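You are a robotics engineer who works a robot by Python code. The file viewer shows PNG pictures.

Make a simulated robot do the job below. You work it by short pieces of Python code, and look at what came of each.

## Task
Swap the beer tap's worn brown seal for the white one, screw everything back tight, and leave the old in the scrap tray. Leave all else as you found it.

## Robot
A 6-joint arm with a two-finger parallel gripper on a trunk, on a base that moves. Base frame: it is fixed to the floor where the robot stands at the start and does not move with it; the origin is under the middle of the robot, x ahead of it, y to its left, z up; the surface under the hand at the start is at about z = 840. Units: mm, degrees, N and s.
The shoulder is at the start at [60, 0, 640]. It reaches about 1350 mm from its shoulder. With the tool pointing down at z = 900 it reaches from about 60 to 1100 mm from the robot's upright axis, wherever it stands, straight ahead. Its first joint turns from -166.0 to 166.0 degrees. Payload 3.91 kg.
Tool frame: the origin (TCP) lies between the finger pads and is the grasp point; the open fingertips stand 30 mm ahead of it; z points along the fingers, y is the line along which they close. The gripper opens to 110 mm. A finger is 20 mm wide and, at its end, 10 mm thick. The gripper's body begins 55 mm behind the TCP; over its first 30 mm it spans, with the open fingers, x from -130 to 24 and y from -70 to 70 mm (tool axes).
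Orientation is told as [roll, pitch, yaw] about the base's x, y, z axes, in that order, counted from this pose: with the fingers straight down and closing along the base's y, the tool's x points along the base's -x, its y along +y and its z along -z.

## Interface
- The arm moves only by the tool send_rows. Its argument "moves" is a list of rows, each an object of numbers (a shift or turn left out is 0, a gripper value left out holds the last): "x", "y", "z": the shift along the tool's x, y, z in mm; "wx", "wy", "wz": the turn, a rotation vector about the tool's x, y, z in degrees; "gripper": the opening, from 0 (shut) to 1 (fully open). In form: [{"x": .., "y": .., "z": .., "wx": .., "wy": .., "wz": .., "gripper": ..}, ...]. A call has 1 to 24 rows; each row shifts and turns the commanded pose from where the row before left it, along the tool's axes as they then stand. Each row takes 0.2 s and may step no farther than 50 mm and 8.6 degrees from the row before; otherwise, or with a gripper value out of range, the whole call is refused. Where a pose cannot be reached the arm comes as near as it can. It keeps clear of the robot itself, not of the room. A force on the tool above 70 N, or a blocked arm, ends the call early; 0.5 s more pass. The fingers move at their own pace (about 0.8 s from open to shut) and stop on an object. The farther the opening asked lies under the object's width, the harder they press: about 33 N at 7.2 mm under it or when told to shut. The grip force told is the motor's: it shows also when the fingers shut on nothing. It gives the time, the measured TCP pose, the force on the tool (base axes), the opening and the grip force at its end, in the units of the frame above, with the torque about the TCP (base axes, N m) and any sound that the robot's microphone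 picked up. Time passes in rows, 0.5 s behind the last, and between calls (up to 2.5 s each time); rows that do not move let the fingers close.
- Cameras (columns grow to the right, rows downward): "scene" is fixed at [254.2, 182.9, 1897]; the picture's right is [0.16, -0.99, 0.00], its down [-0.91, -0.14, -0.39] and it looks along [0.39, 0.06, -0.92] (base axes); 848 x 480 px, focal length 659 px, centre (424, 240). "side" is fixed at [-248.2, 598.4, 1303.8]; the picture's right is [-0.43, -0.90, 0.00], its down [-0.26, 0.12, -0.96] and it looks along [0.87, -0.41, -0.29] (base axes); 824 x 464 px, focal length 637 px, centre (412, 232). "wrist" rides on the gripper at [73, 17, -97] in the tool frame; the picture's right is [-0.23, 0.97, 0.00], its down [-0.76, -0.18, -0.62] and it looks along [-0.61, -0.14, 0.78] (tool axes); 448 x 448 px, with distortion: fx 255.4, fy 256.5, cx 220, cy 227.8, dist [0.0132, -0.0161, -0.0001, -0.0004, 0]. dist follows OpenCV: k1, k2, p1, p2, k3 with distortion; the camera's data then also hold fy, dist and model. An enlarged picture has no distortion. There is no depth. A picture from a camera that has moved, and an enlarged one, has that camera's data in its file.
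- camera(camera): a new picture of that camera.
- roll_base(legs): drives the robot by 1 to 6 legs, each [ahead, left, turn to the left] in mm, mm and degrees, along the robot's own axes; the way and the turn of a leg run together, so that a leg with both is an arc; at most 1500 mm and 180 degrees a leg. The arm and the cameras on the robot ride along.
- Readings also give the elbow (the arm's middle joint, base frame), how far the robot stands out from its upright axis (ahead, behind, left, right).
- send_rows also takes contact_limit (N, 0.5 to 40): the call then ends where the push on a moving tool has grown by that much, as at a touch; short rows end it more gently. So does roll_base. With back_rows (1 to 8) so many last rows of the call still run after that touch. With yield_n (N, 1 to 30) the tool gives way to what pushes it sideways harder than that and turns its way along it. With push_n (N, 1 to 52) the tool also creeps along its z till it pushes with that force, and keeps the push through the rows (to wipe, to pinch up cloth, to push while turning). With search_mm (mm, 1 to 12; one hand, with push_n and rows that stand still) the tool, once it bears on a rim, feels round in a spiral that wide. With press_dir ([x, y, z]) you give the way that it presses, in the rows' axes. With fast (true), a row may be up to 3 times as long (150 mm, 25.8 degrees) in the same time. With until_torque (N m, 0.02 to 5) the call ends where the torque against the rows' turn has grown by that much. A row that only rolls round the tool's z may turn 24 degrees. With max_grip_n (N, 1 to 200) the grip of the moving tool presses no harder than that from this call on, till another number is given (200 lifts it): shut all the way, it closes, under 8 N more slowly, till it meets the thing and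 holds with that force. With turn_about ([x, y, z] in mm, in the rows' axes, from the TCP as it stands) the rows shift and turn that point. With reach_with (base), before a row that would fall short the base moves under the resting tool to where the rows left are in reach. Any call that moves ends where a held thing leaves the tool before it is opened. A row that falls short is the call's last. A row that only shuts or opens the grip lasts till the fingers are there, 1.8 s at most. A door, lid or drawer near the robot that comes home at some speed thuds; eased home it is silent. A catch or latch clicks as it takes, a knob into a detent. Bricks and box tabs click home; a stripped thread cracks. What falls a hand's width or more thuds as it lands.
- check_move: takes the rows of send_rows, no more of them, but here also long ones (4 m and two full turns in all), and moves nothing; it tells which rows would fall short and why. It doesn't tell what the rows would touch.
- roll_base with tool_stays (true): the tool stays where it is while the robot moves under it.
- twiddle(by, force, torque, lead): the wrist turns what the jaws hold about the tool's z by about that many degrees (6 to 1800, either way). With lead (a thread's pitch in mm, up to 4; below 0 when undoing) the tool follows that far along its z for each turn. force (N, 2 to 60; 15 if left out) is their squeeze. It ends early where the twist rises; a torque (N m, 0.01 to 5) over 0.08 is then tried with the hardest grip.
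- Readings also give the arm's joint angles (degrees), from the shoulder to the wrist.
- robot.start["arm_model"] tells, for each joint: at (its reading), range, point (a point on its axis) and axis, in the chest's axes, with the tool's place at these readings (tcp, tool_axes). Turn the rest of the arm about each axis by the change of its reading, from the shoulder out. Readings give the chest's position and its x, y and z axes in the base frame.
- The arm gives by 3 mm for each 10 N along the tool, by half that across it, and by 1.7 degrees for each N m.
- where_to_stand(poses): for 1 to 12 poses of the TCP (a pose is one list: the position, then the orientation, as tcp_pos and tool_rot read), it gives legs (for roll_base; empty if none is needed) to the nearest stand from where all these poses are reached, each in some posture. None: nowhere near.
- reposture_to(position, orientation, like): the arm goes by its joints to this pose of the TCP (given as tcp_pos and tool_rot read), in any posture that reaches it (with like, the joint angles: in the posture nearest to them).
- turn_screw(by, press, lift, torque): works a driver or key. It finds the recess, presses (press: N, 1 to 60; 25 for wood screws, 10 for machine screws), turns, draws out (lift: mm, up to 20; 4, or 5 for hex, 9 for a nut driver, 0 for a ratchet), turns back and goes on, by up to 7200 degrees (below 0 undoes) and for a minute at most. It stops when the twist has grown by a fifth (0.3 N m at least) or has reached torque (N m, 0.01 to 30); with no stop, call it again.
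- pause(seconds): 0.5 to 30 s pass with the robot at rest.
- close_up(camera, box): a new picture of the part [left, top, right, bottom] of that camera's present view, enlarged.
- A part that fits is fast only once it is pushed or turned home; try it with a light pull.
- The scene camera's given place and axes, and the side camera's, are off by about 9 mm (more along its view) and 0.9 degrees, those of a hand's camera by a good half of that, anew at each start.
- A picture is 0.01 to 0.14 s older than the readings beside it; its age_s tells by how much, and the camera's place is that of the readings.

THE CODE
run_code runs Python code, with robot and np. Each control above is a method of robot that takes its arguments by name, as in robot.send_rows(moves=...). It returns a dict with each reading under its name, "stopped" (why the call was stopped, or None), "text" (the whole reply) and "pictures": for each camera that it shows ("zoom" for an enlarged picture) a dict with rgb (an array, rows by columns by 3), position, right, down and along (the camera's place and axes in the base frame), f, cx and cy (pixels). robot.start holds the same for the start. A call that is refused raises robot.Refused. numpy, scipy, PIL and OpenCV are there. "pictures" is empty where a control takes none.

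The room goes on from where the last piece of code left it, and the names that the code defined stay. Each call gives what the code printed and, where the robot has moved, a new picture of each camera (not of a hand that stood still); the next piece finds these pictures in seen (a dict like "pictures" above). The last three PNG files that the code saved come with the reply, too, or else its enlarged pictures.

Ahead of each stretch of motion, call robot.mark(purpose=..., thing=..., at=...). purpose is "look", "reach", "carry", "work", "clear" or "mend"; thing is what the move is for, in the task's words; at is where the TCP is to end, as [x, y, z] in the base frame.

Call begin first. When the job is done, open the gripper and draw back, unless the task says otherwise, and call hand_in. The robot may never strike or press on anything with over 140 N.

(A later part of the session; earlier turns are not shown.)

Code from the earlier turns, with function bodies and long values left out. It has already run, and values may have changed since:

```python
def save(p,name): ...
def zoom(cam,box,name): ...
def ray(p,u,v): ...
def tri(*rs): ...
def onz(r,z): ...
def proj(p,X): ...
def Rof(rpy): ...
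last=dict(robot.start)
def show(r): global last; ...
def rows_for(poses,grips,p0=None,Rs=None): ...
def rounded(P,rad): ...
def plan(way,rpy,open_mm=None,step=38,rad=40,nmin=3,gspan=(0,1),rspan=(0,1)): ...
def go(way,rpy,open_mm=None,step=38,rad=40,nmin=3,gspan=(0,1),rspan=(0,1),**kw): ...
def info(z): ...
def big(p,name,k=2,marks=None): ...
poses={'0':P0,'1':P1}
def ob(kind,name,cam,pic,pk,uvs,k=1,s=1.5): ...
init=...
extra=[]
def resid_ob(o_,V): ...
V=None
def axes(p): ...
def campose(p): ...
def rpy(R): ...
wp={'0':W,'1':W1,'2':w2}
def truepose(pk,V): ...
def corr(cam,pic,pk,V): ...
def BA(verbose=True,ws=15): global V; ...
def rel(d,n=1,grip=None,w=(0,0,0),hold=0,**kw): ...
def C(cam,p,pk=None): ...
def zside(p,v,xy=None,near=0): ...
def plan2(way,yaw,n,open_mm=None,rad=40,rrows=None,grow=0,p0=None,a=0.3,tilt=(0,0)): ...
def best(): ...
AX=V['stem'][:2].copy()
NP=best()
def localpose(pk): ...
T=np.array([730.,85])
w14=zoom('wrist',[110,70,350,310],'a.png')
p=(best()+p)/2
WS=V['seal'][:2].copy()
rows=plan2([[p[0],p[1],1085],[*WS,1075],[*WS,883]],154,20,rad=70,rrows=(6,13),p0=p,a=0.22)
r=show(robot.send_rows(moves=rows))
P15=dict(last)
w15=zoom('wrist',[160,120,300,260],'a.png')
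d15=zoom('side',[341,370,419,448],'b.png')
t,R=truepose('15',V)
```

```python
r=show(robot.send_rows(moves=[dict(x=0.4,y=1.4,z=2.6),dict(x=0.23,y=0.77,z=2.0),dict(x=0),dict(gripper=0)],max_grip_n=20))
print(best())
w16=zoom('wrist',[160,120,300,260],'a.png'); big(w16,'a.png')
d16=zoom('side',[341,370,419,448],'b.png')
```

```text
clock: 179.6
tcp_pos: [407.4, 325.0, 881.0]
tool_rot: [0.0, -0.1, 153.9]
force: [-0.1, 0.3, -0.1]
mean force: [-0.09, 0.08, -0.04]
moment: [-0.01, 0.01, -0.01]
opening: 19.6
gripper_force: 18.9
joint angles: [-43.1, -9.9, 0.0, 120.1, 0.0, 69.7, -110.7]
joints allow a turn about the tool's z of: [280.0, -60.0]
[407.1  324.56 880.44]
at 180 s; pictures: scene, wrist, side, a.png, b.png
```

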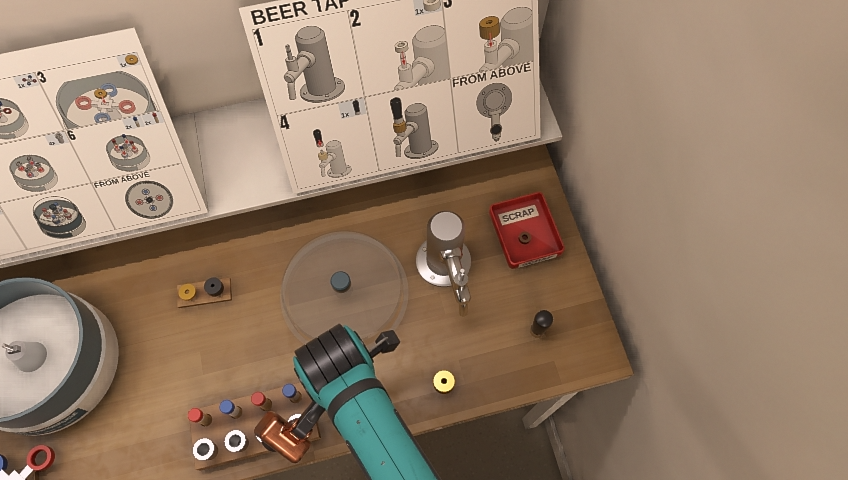

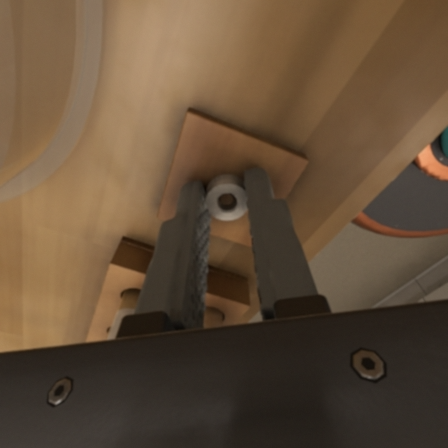

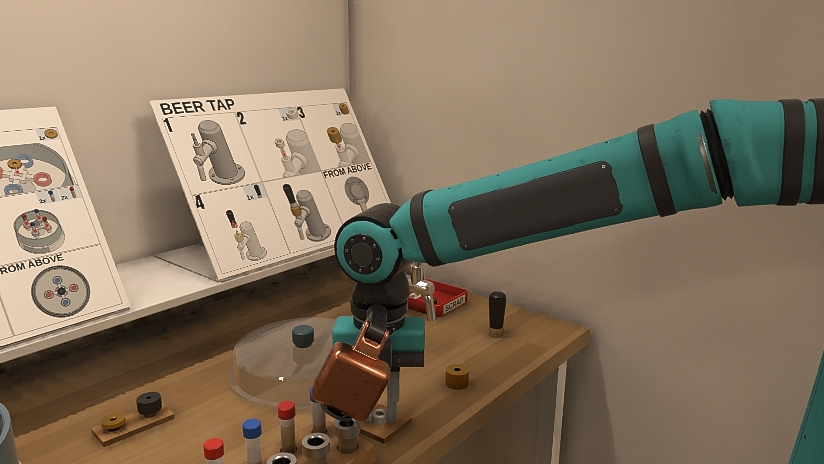

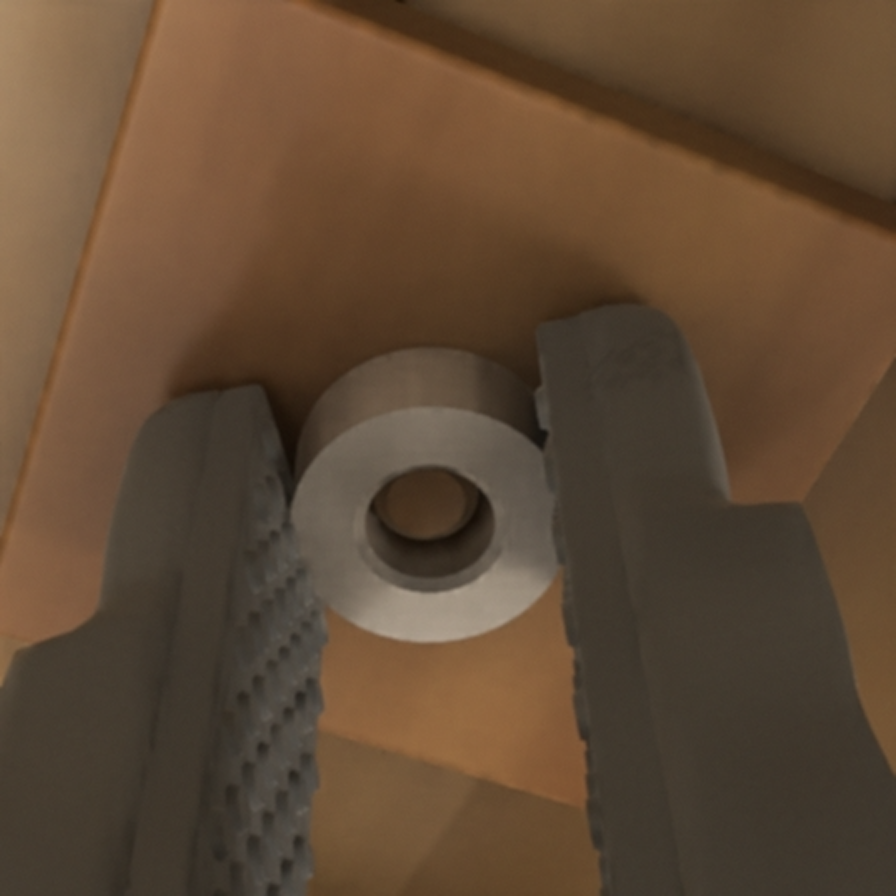

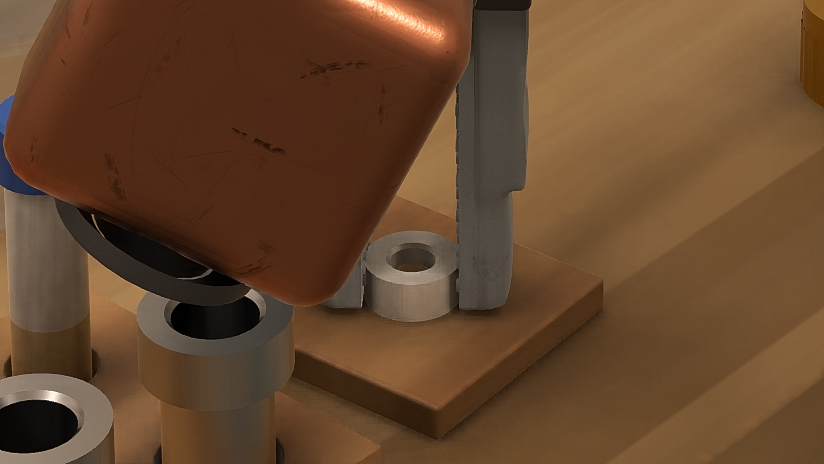

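```python
p=np.array([406.9,325.1,879.9])
robot.mark(purpose='carry',thing='white seal onto the tap stem',at=[*AX,1012])
R=Rof(last['tool_rot'])
up=rows_for([(p+[0,0,z],R) for z in (3,10)],[None]*2,p0=p)
rows=up+plan2([[p[0],p[1],990],[*(AX+[-60,45]),1085],[*AX,1085],[*AX,1053]],154,13,rad=60,p0=p+[0,0,10],a=0.25)
r=show(robot.send_rows(moves=rows))
P17=dict(last); print(best())
w17=zoom('wrist',[160,120,300,260],'a.png'); big(w17,'a.png')
d17=zoom('side',[380,210,458,288],'b.png'); big(d17,'b.png')
```

```text
clock: 183.2
tcp_pos: [588.7, 181.6, 1051.8]
tool_rot: [0.0, -0.1, 153.9]
force: [0.7, -1.1, -0.5]
moment: [-0.04, 0.02, -0.01]
opening: 19.3
gripper_force: 19.0
joint angles: [-19.0, -3.8, 0.0, 96.2, 0.0, 87.6, -134.9]
joints allow a turn about the tool's z of: [300.0, -30.0]
[ 588.25  181.4  1051.36]
at 183 s; pictures: scene, wrist, side, a.png, b.png
```

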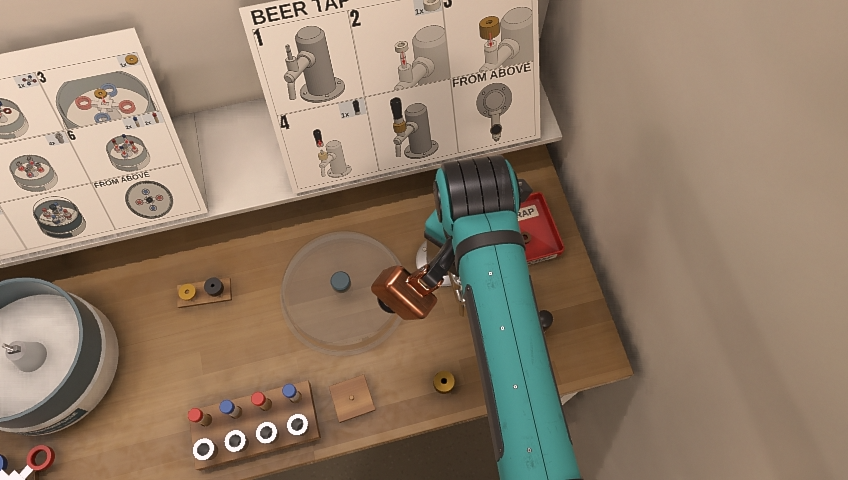

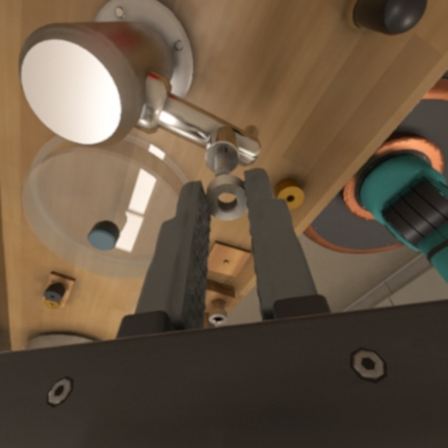

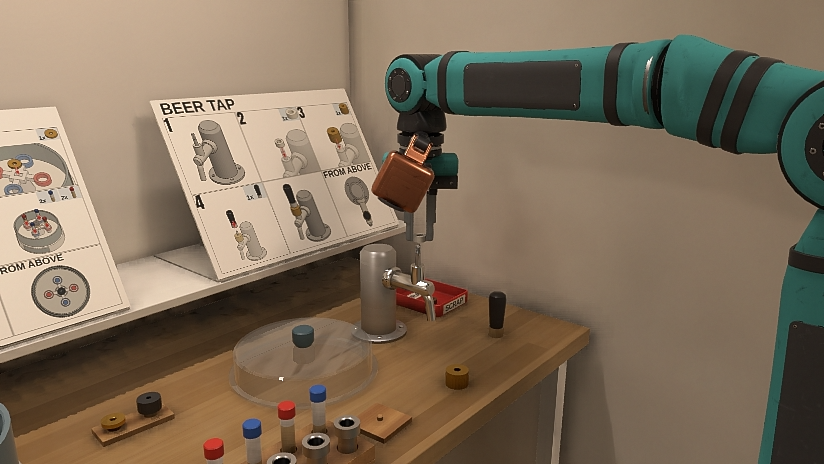

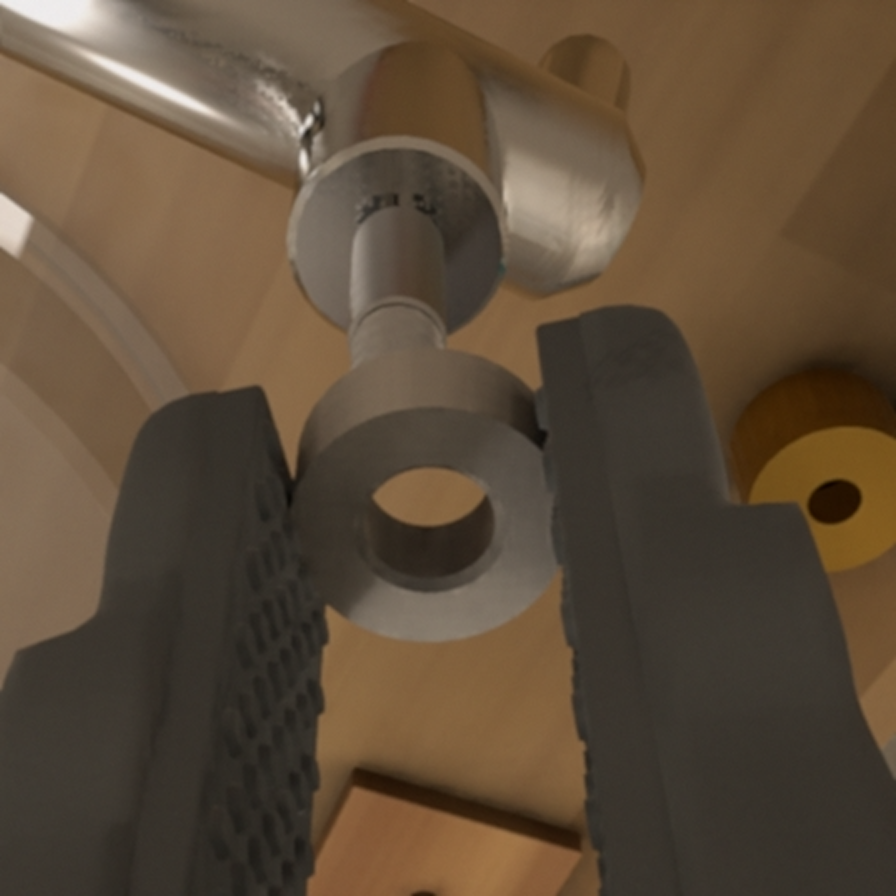

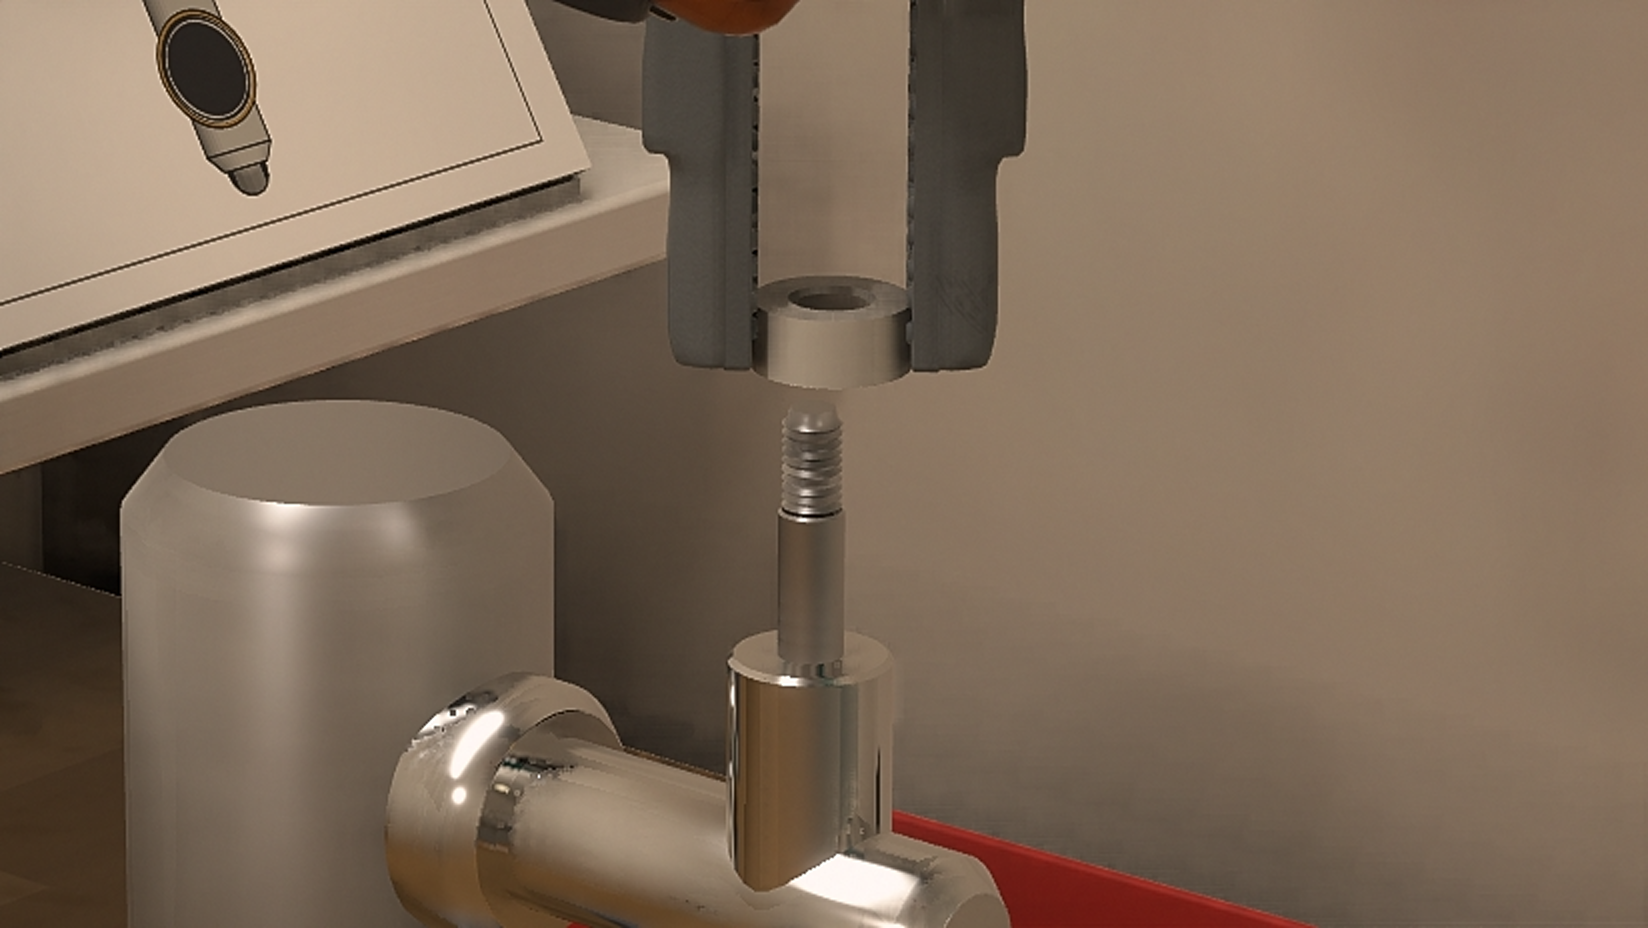

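```python
poses['17']=P17; wp['17']=w17
init['neck']=[588.5,183.7,979.8,10.2]; init['ws17']=[588,181,1028,10.5]
extra.append(lambda V:(V['stem'][:2]-V['neck'][:2])/.05)
ob('circ','neck','wrist',w17,'17',[(398,149),(295,245),(502,245),(347,332),(448,335)],2,1)
ob('cen','neck','side',d17,None,(811,653),2,1)
ob('circ','ws17','wrist',w17,'17',[(430,407),(430,641),(293,525),(330,606),(545,590),(530,440)],2,1)
ob('cen','ws17','side',d17,None,(831,298),2,.7)
ob('fin',(-1,-1),'side',d17,'17',(750,370),2);ob('fin',(-1,1),'side',d17,'17',(913,372),2)
BA(False)
t,R=truepose('17',V); print(t,rpy(R),V['neck'],V['ws17'],V['stem'])
print('offset',V['stem']-V['ws17'][:3],'seal in tool',R.T@(V['ws17'][:3]-t))
```

```text
cost 39.14537462762192
[ 588.03  181.4  1051.37] [ -0.01  -0.09 153.88] [588.58 183.74 979.67  10.23] [ 586.74  181.98 1028.78   10.49] [ 588.58  183.74 1013.74]
offset [  1.84   1.76 -15.04] seal in tool [-1.38  0.06 22.59]
at 183 s; pictures: none, as the robot has not moved
```

```python
r=rel([1.84,1.76,-3.5],n=2)
P18=dict(last); print(best())
w18=zoom('wrist',[160,120,300,260],'a.png'); big(w18,'a.png')
d18=zoom('side',[380,210,458,288],'b.png'); big(d18,'b.png')
```

```text
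clock: 183.9
tcp_pos: [590.0, 184.1, 1048.0]
tool_rot: [0.0, -0.1, 153.9]
force: [0.4, 0.0, -0.1]
moment: [0.0, 0.03, 0.02]
opening: 19.3
gripper_force: 19.4
joint angles: [-19.1, -3.6, 0.0, 96.2, 0.0, 87.3, -134.7]
joints allow a turn about the tool's z of: [300.0, -30.0]
[ 589.67  183.77 1047.96]
at 184 s; pictures: scene, wrist, side, a.png, b.png
```

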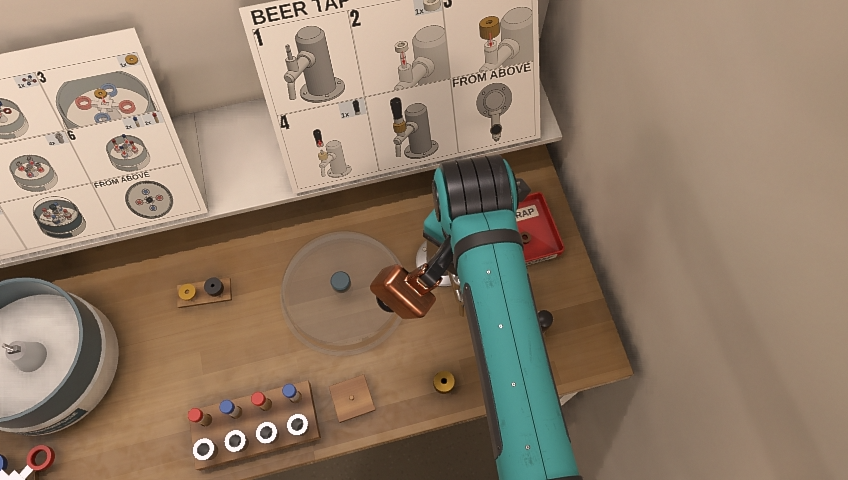

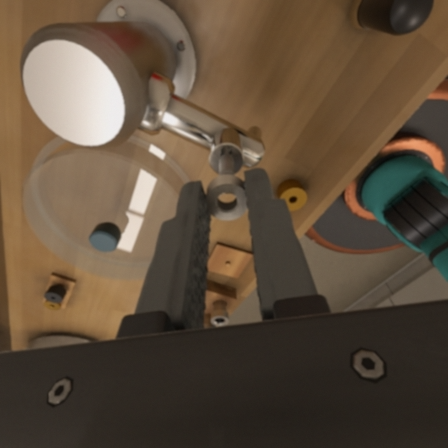

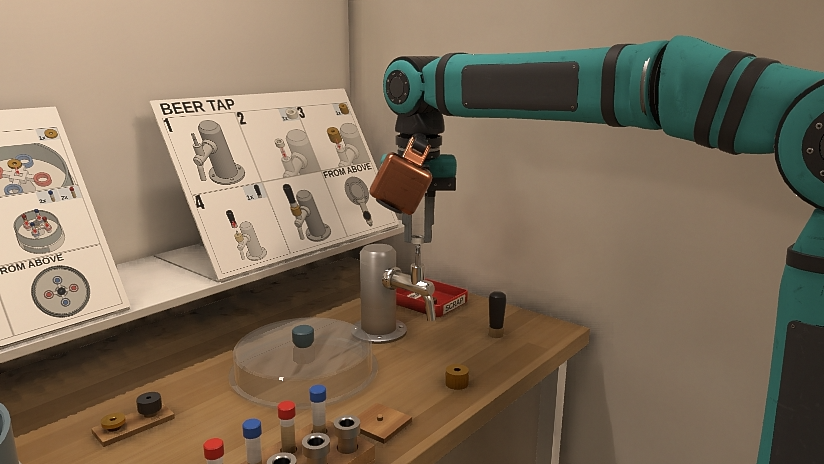

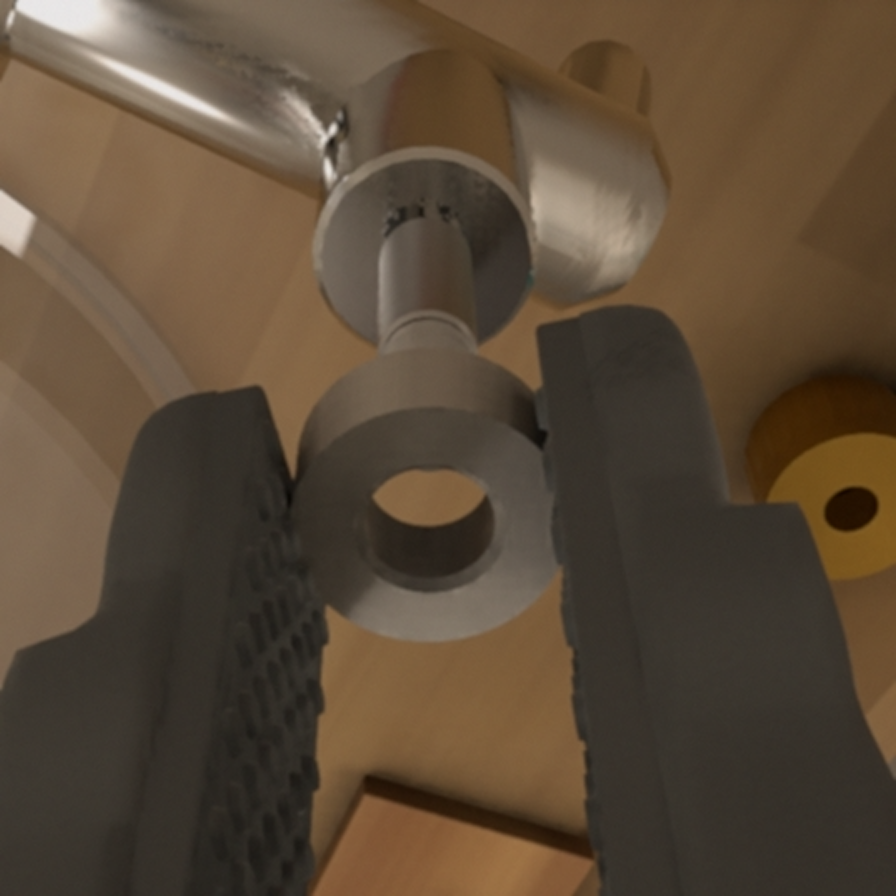

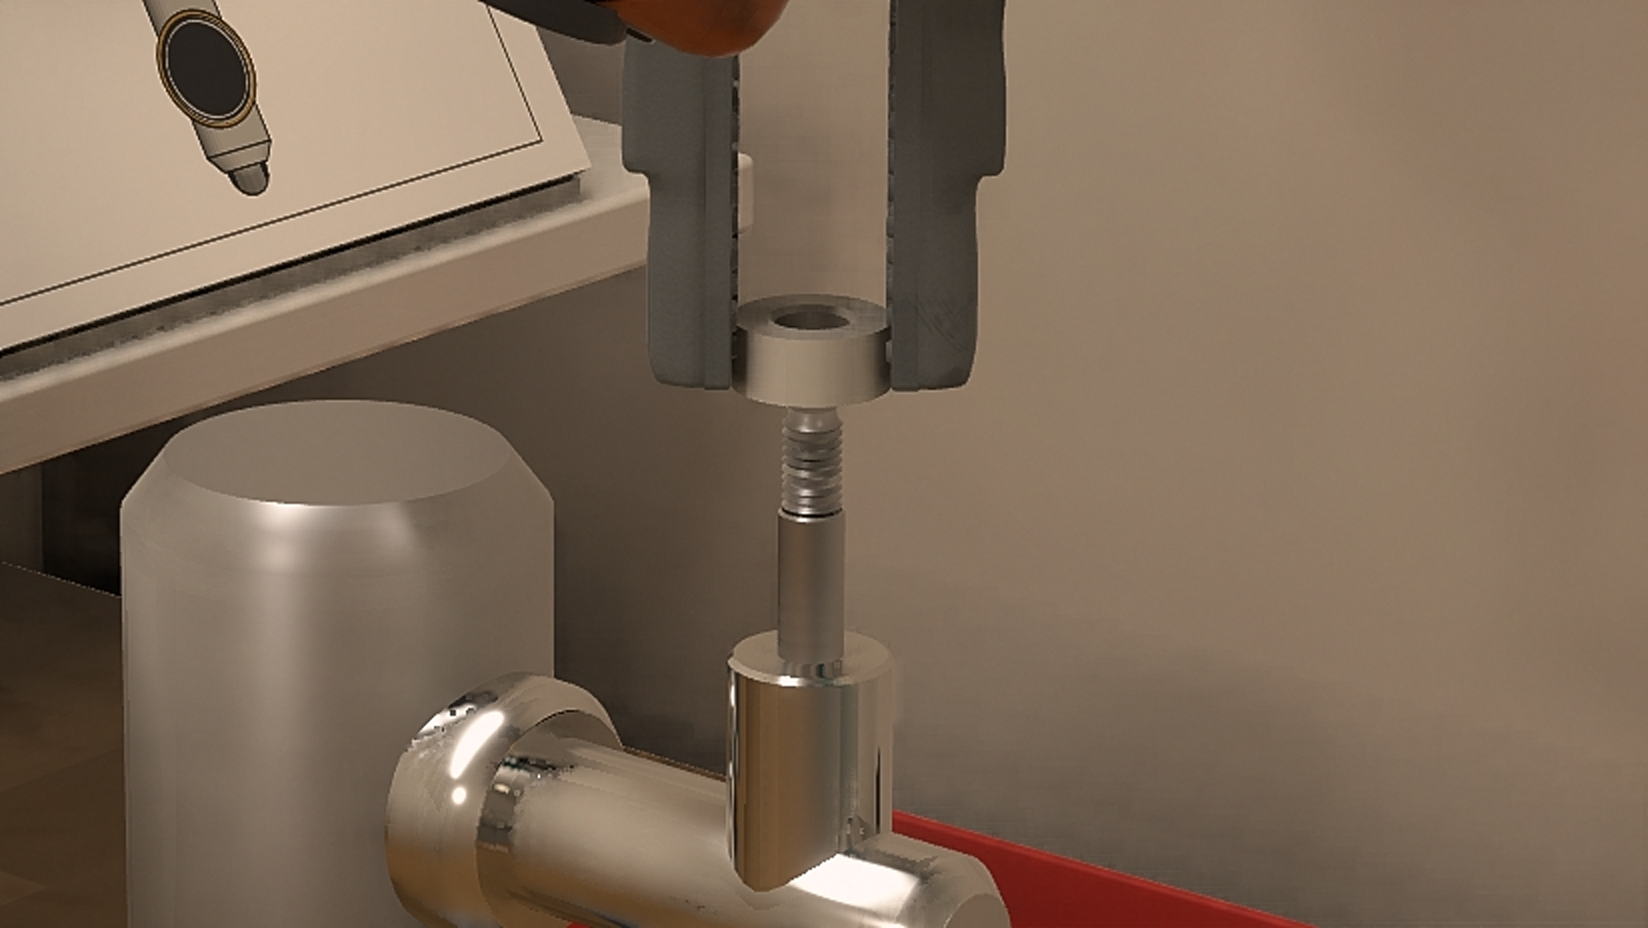

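```python
poses['18']=P18; wp['18']=w18
ob('circ','neck','wrist',w18,'18',[(424,159),(320,256),(529,256),(376,346),(477,344)],2,1)
ob('fin',(-1,-1),'side',d18,'18',(730,389),2);ob('fin',(-1,1),'side',d18,'18',(892,391),2)
t,R=localpose('18'); c=t+R@np.array([-1.38,0.06,22.59]); off=V['stem']-c; print('offset',off)
if np.linalg.norm(off[:2])<0.7:
    zs=np.cumsum([2,2,3,4,4,4,4,4,3,2.5,2,1.5,1.2,1.2,1.2,1.2])
    rows=rows_for([(np.array([0,0,-z]),R) for z in zs],[None]*len(zs),p0=np.zeros(3),Rs=R)
    r=show(robot.send_rows(moves=rows,contact_limit=4))
    print(best())
    w19=zoom('wrist',[160,120,300,260],'a.png'); big(w19,'a.png')
    d19=zoom('side',[380,225,458,303],'b.png'); big(d19,'b.png')
```

```text
true [ 589.51  183.44 1048.55] [ -0.    -0.1  153.88] cost 1.2969775629672
offset [  0.37  -0.28 -12.22]
clock: 186.1
tcp_pos: [590.9, 182.5, 1029.4]
tool_rot: [0.0, -0.3, 153.9]
force: [-2.9, -1.0, -0.8]
moment: [-0.03, 0.06, 0.02]
opening: 19.3
gripper_force: 18.0
joint angles: [-19.1, -3.5, 0.0, 98.1, 0.0, 85.5, -134.8]
joints allow a turn about the tool's z of: [300.0, -30.0]
stopped in row 8: the force on the tool changed by as much as was asked; the commanded pose now lies on the row's line, as far along as the tool got
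[ 590.58  182.91 1028.92]
at 186 s; pictures: scene, wrist, side, a.png, b.png
```

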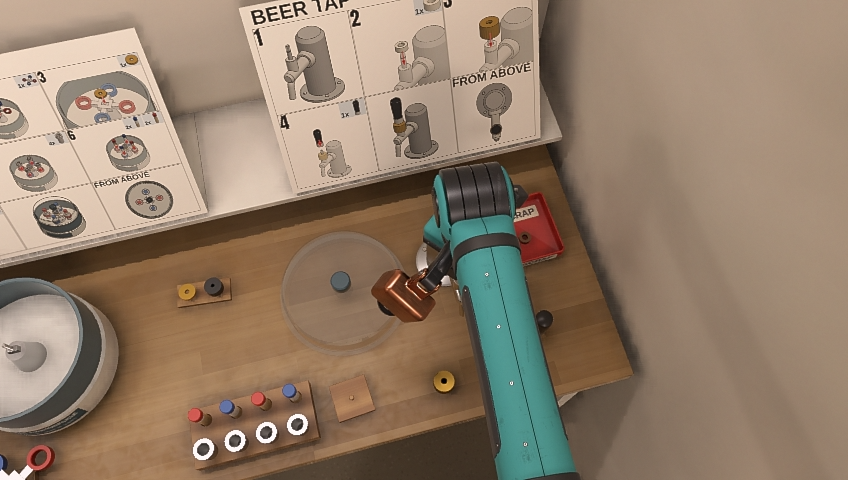

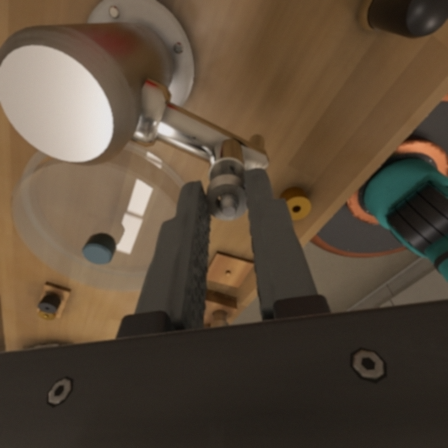

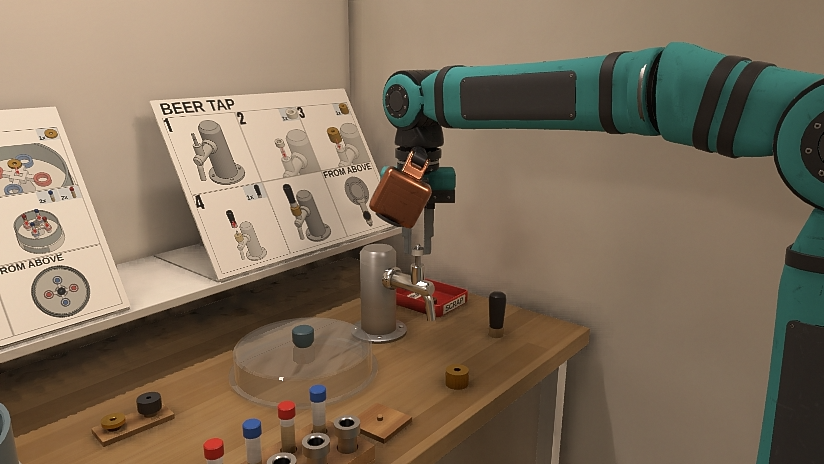

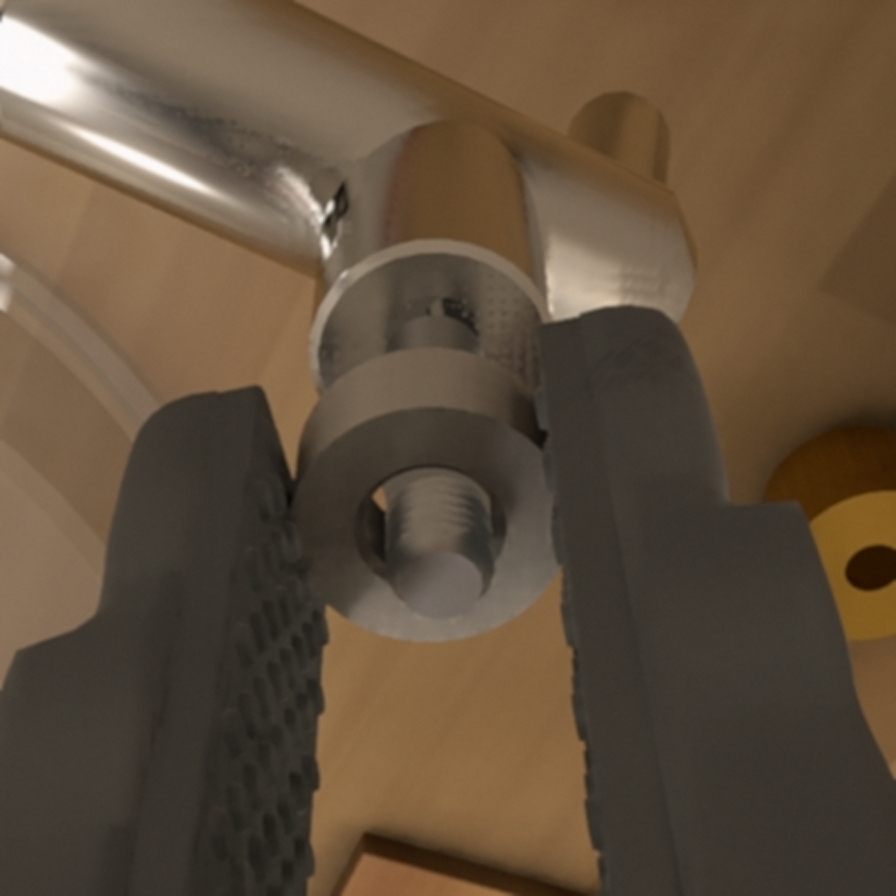

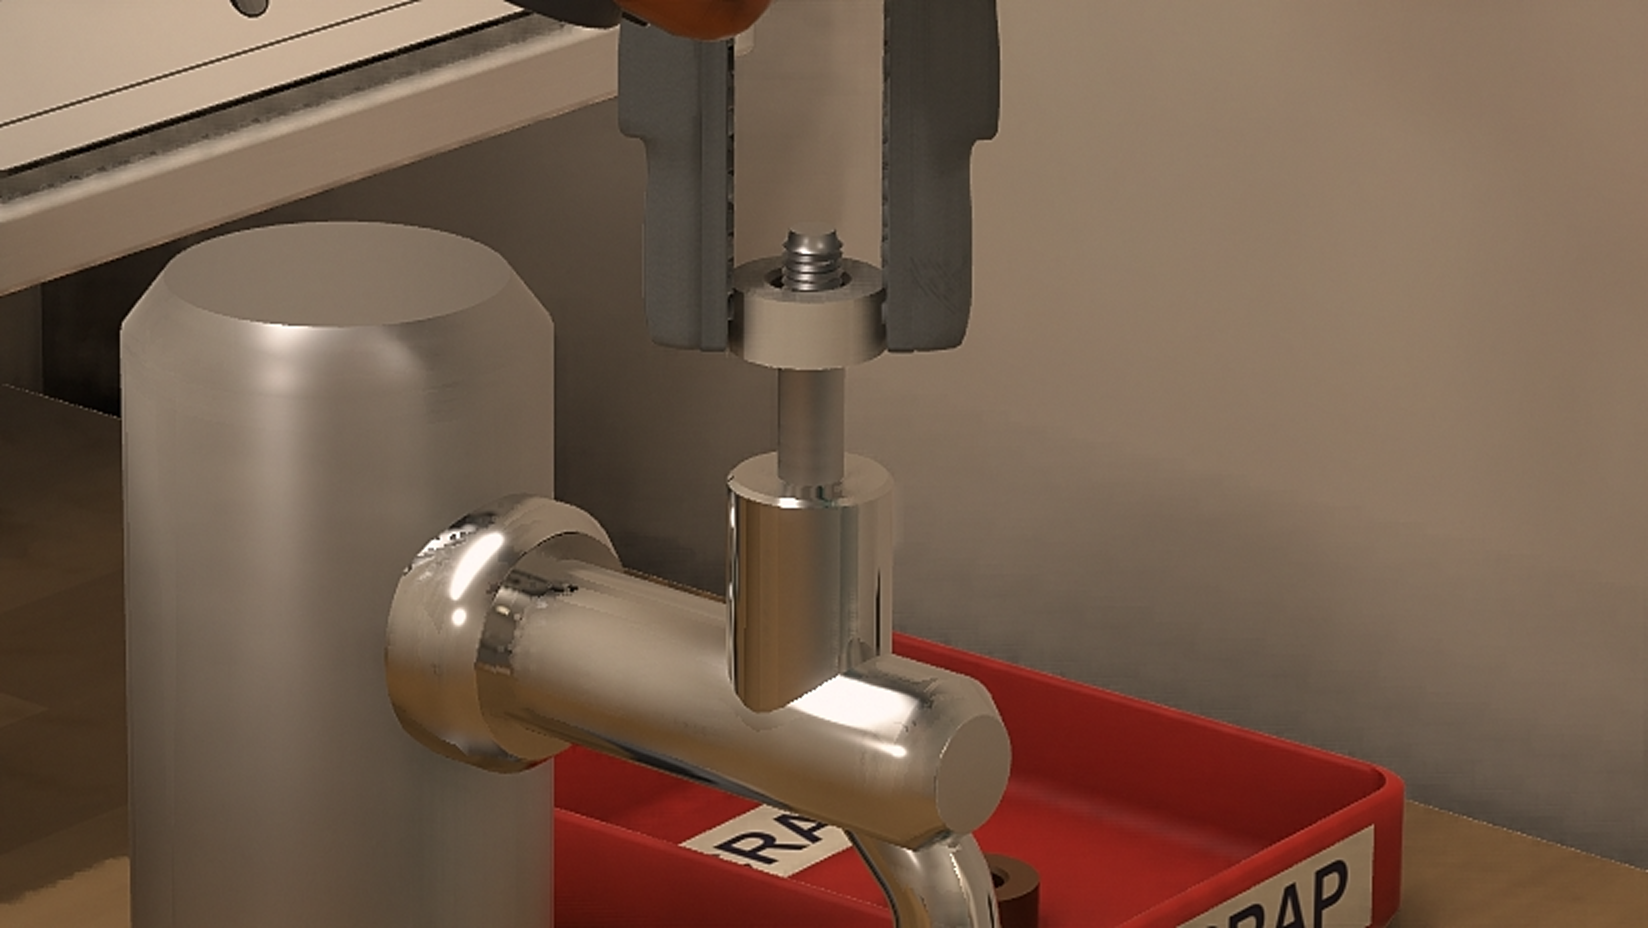

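```python
R=Rof(last['tool_rot'])
zs=np.cumsum([1,3,4,3,2.5,2,1.5,1.2,1.2,1.2,1.0])
rows=rows_for([(np.array([-0.85,-0.45,-z]),R) for z in zs],[None]*len(zs),p0=np.zeros(3),Rs=R)
r=show(robot.send_rows(moves=rows,contact_limit=7))
print(best())
w19=zoom('wrist',[160,120,300,260],'a.png'); big(w19,'a.png')
d19=zoom('side',[380,225,458,303],'b.png'); big(d19,'b.png')
```

```text
clock: 189.2
tcp_pos: [589.7, 183.4, 1010.6]
tool_rot: [-0.1, -0.2, 153.9]
force: [-0.3, -0.8, 1.6]
moment: [-0.02, 0.02, -0.02]
opening: 19.3
gripper_force: 18.7
joint angles: [-19.1, -3.6, 0.0, 100.1, 0.0, 83.4, -134.7]
joints allow a turn about the tool's z of: [300.0, -30.0]
stopped in row 11: the force on the tool changed by as much as was asked; the commanded pose now lies on the row's line, as far along as the tool got
[ 589.72  183.45 1011.2 ]
at 189 s; pictures: scene, wrist, side, a.png, b.png
```

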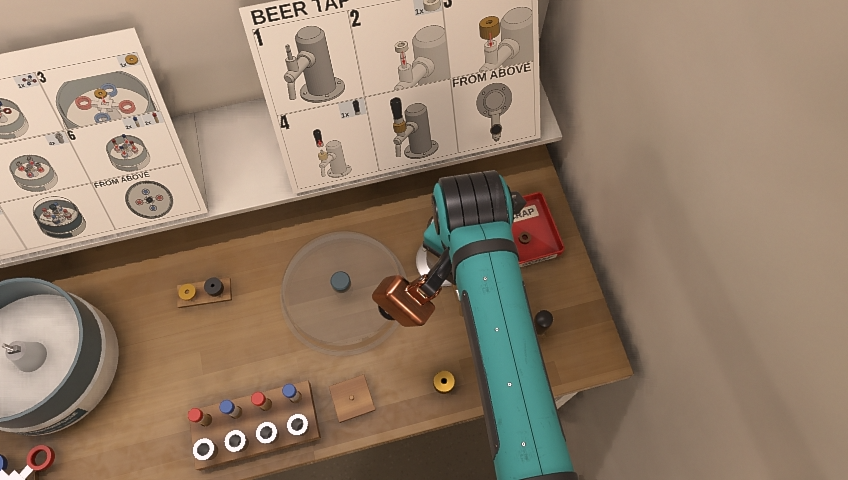

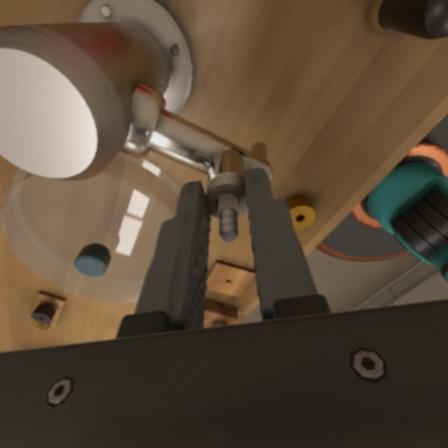

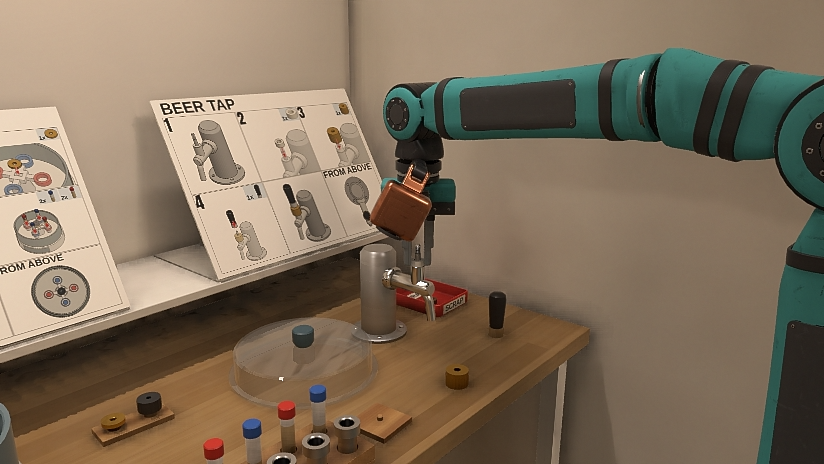

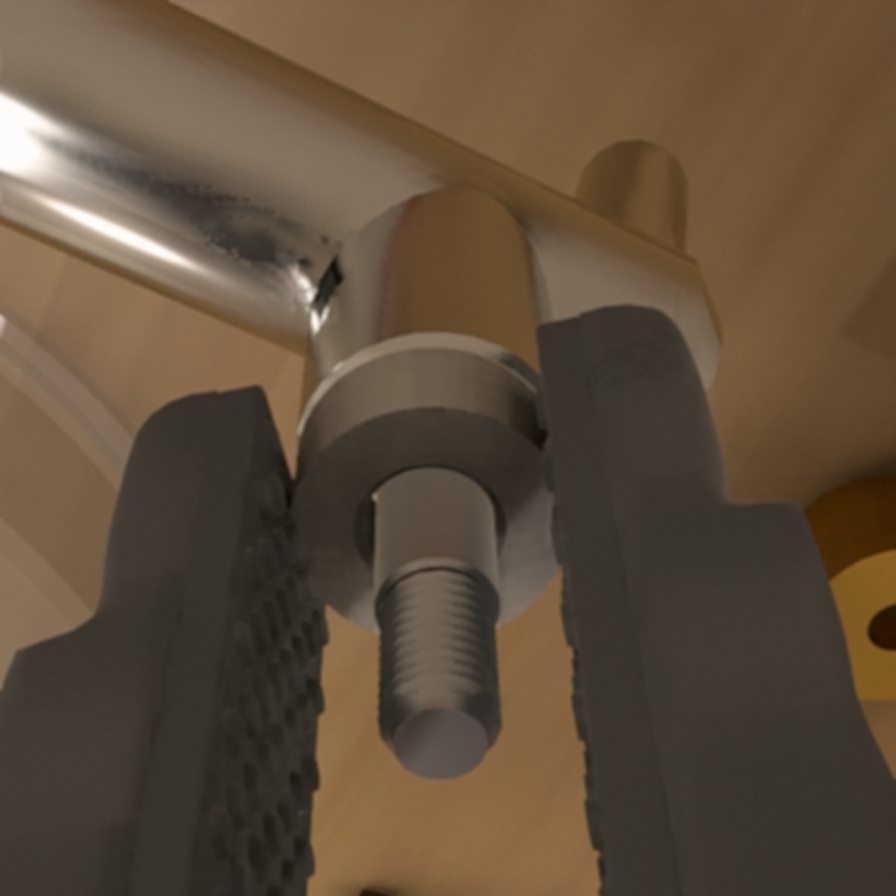

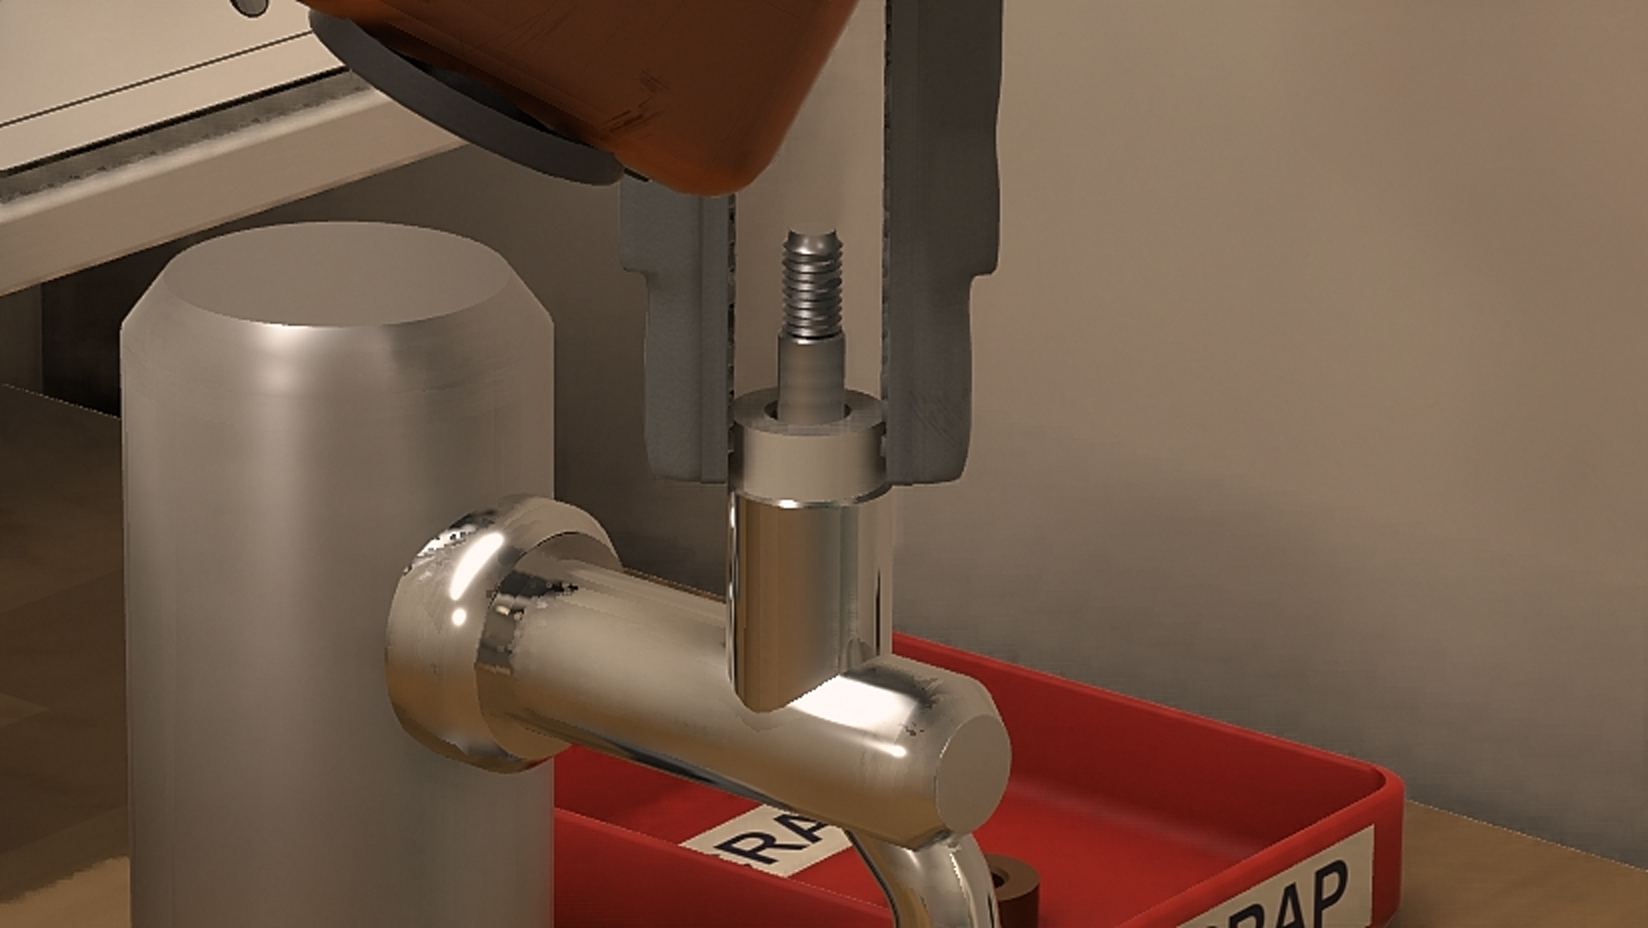

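```python
p=best()
robot.mark(purpose='clear',thing='white seal',at=[*p])
r=show(robot.send_rows(moves=[dict(gripper=46/110)]))
p=(best()+p)/2
rows=plan2([[p[0],p[1],1085],[*NP[:2],1065],[*NP[:2],876]],154,15,rad=35,p0=p)
robot.mark(purpose='reach',thing='brass bonnet nut',at=[*NP[:2],874])
r=show(robot.send_rows(moves=rows))
P20=dict(last); print(best())
w20=zoom('wrist',[160,120,300,260],'a.png'); big(w20,'a.png')
d20=zoom('side',[418,335,496,413],'b.png')
d20s=zoom('side',[380,225,458,303],'c.png')
```

```text
clock: 189.8
tcp_pos: [589.8, 182.9, 1010.3]
tool_rot: [0.0, -0.2, 153.9]
force: [-0.4, -0.2, 0.4]
mean force: [-0.29, -0.3, 0.41]
moment: [0.03, 0.0, 0.03]
opening: 46.7
gripper_force: 0.0
joint angles: [-19.1, -3.6, 0.0, 100.1, 0.0, 83.4, -134.8]
joints allow a turn about the tool's z of: [300.0, -30.0]
clock: 193.4
tcp_pos: [456.2, 183.6, 875.9]
tool_rot: [-0.2, 0.3, 153.8]
force: [0.6, 1.0, 0.5]
moment: [-0.01, 0.01, -0.01]
opening: 46.7
gripper_force: 0.1
joint angles: [-25.0, -13.8, 0.0, 123.8, -0.1, 69.6, -128.9]
joints allow a turn about the tool's z of: [300.0, -40.0]
[455.83 183.16 875.89]
at 193 s; pictures: scene, wrist, side, a.png, b.png, c.png
```

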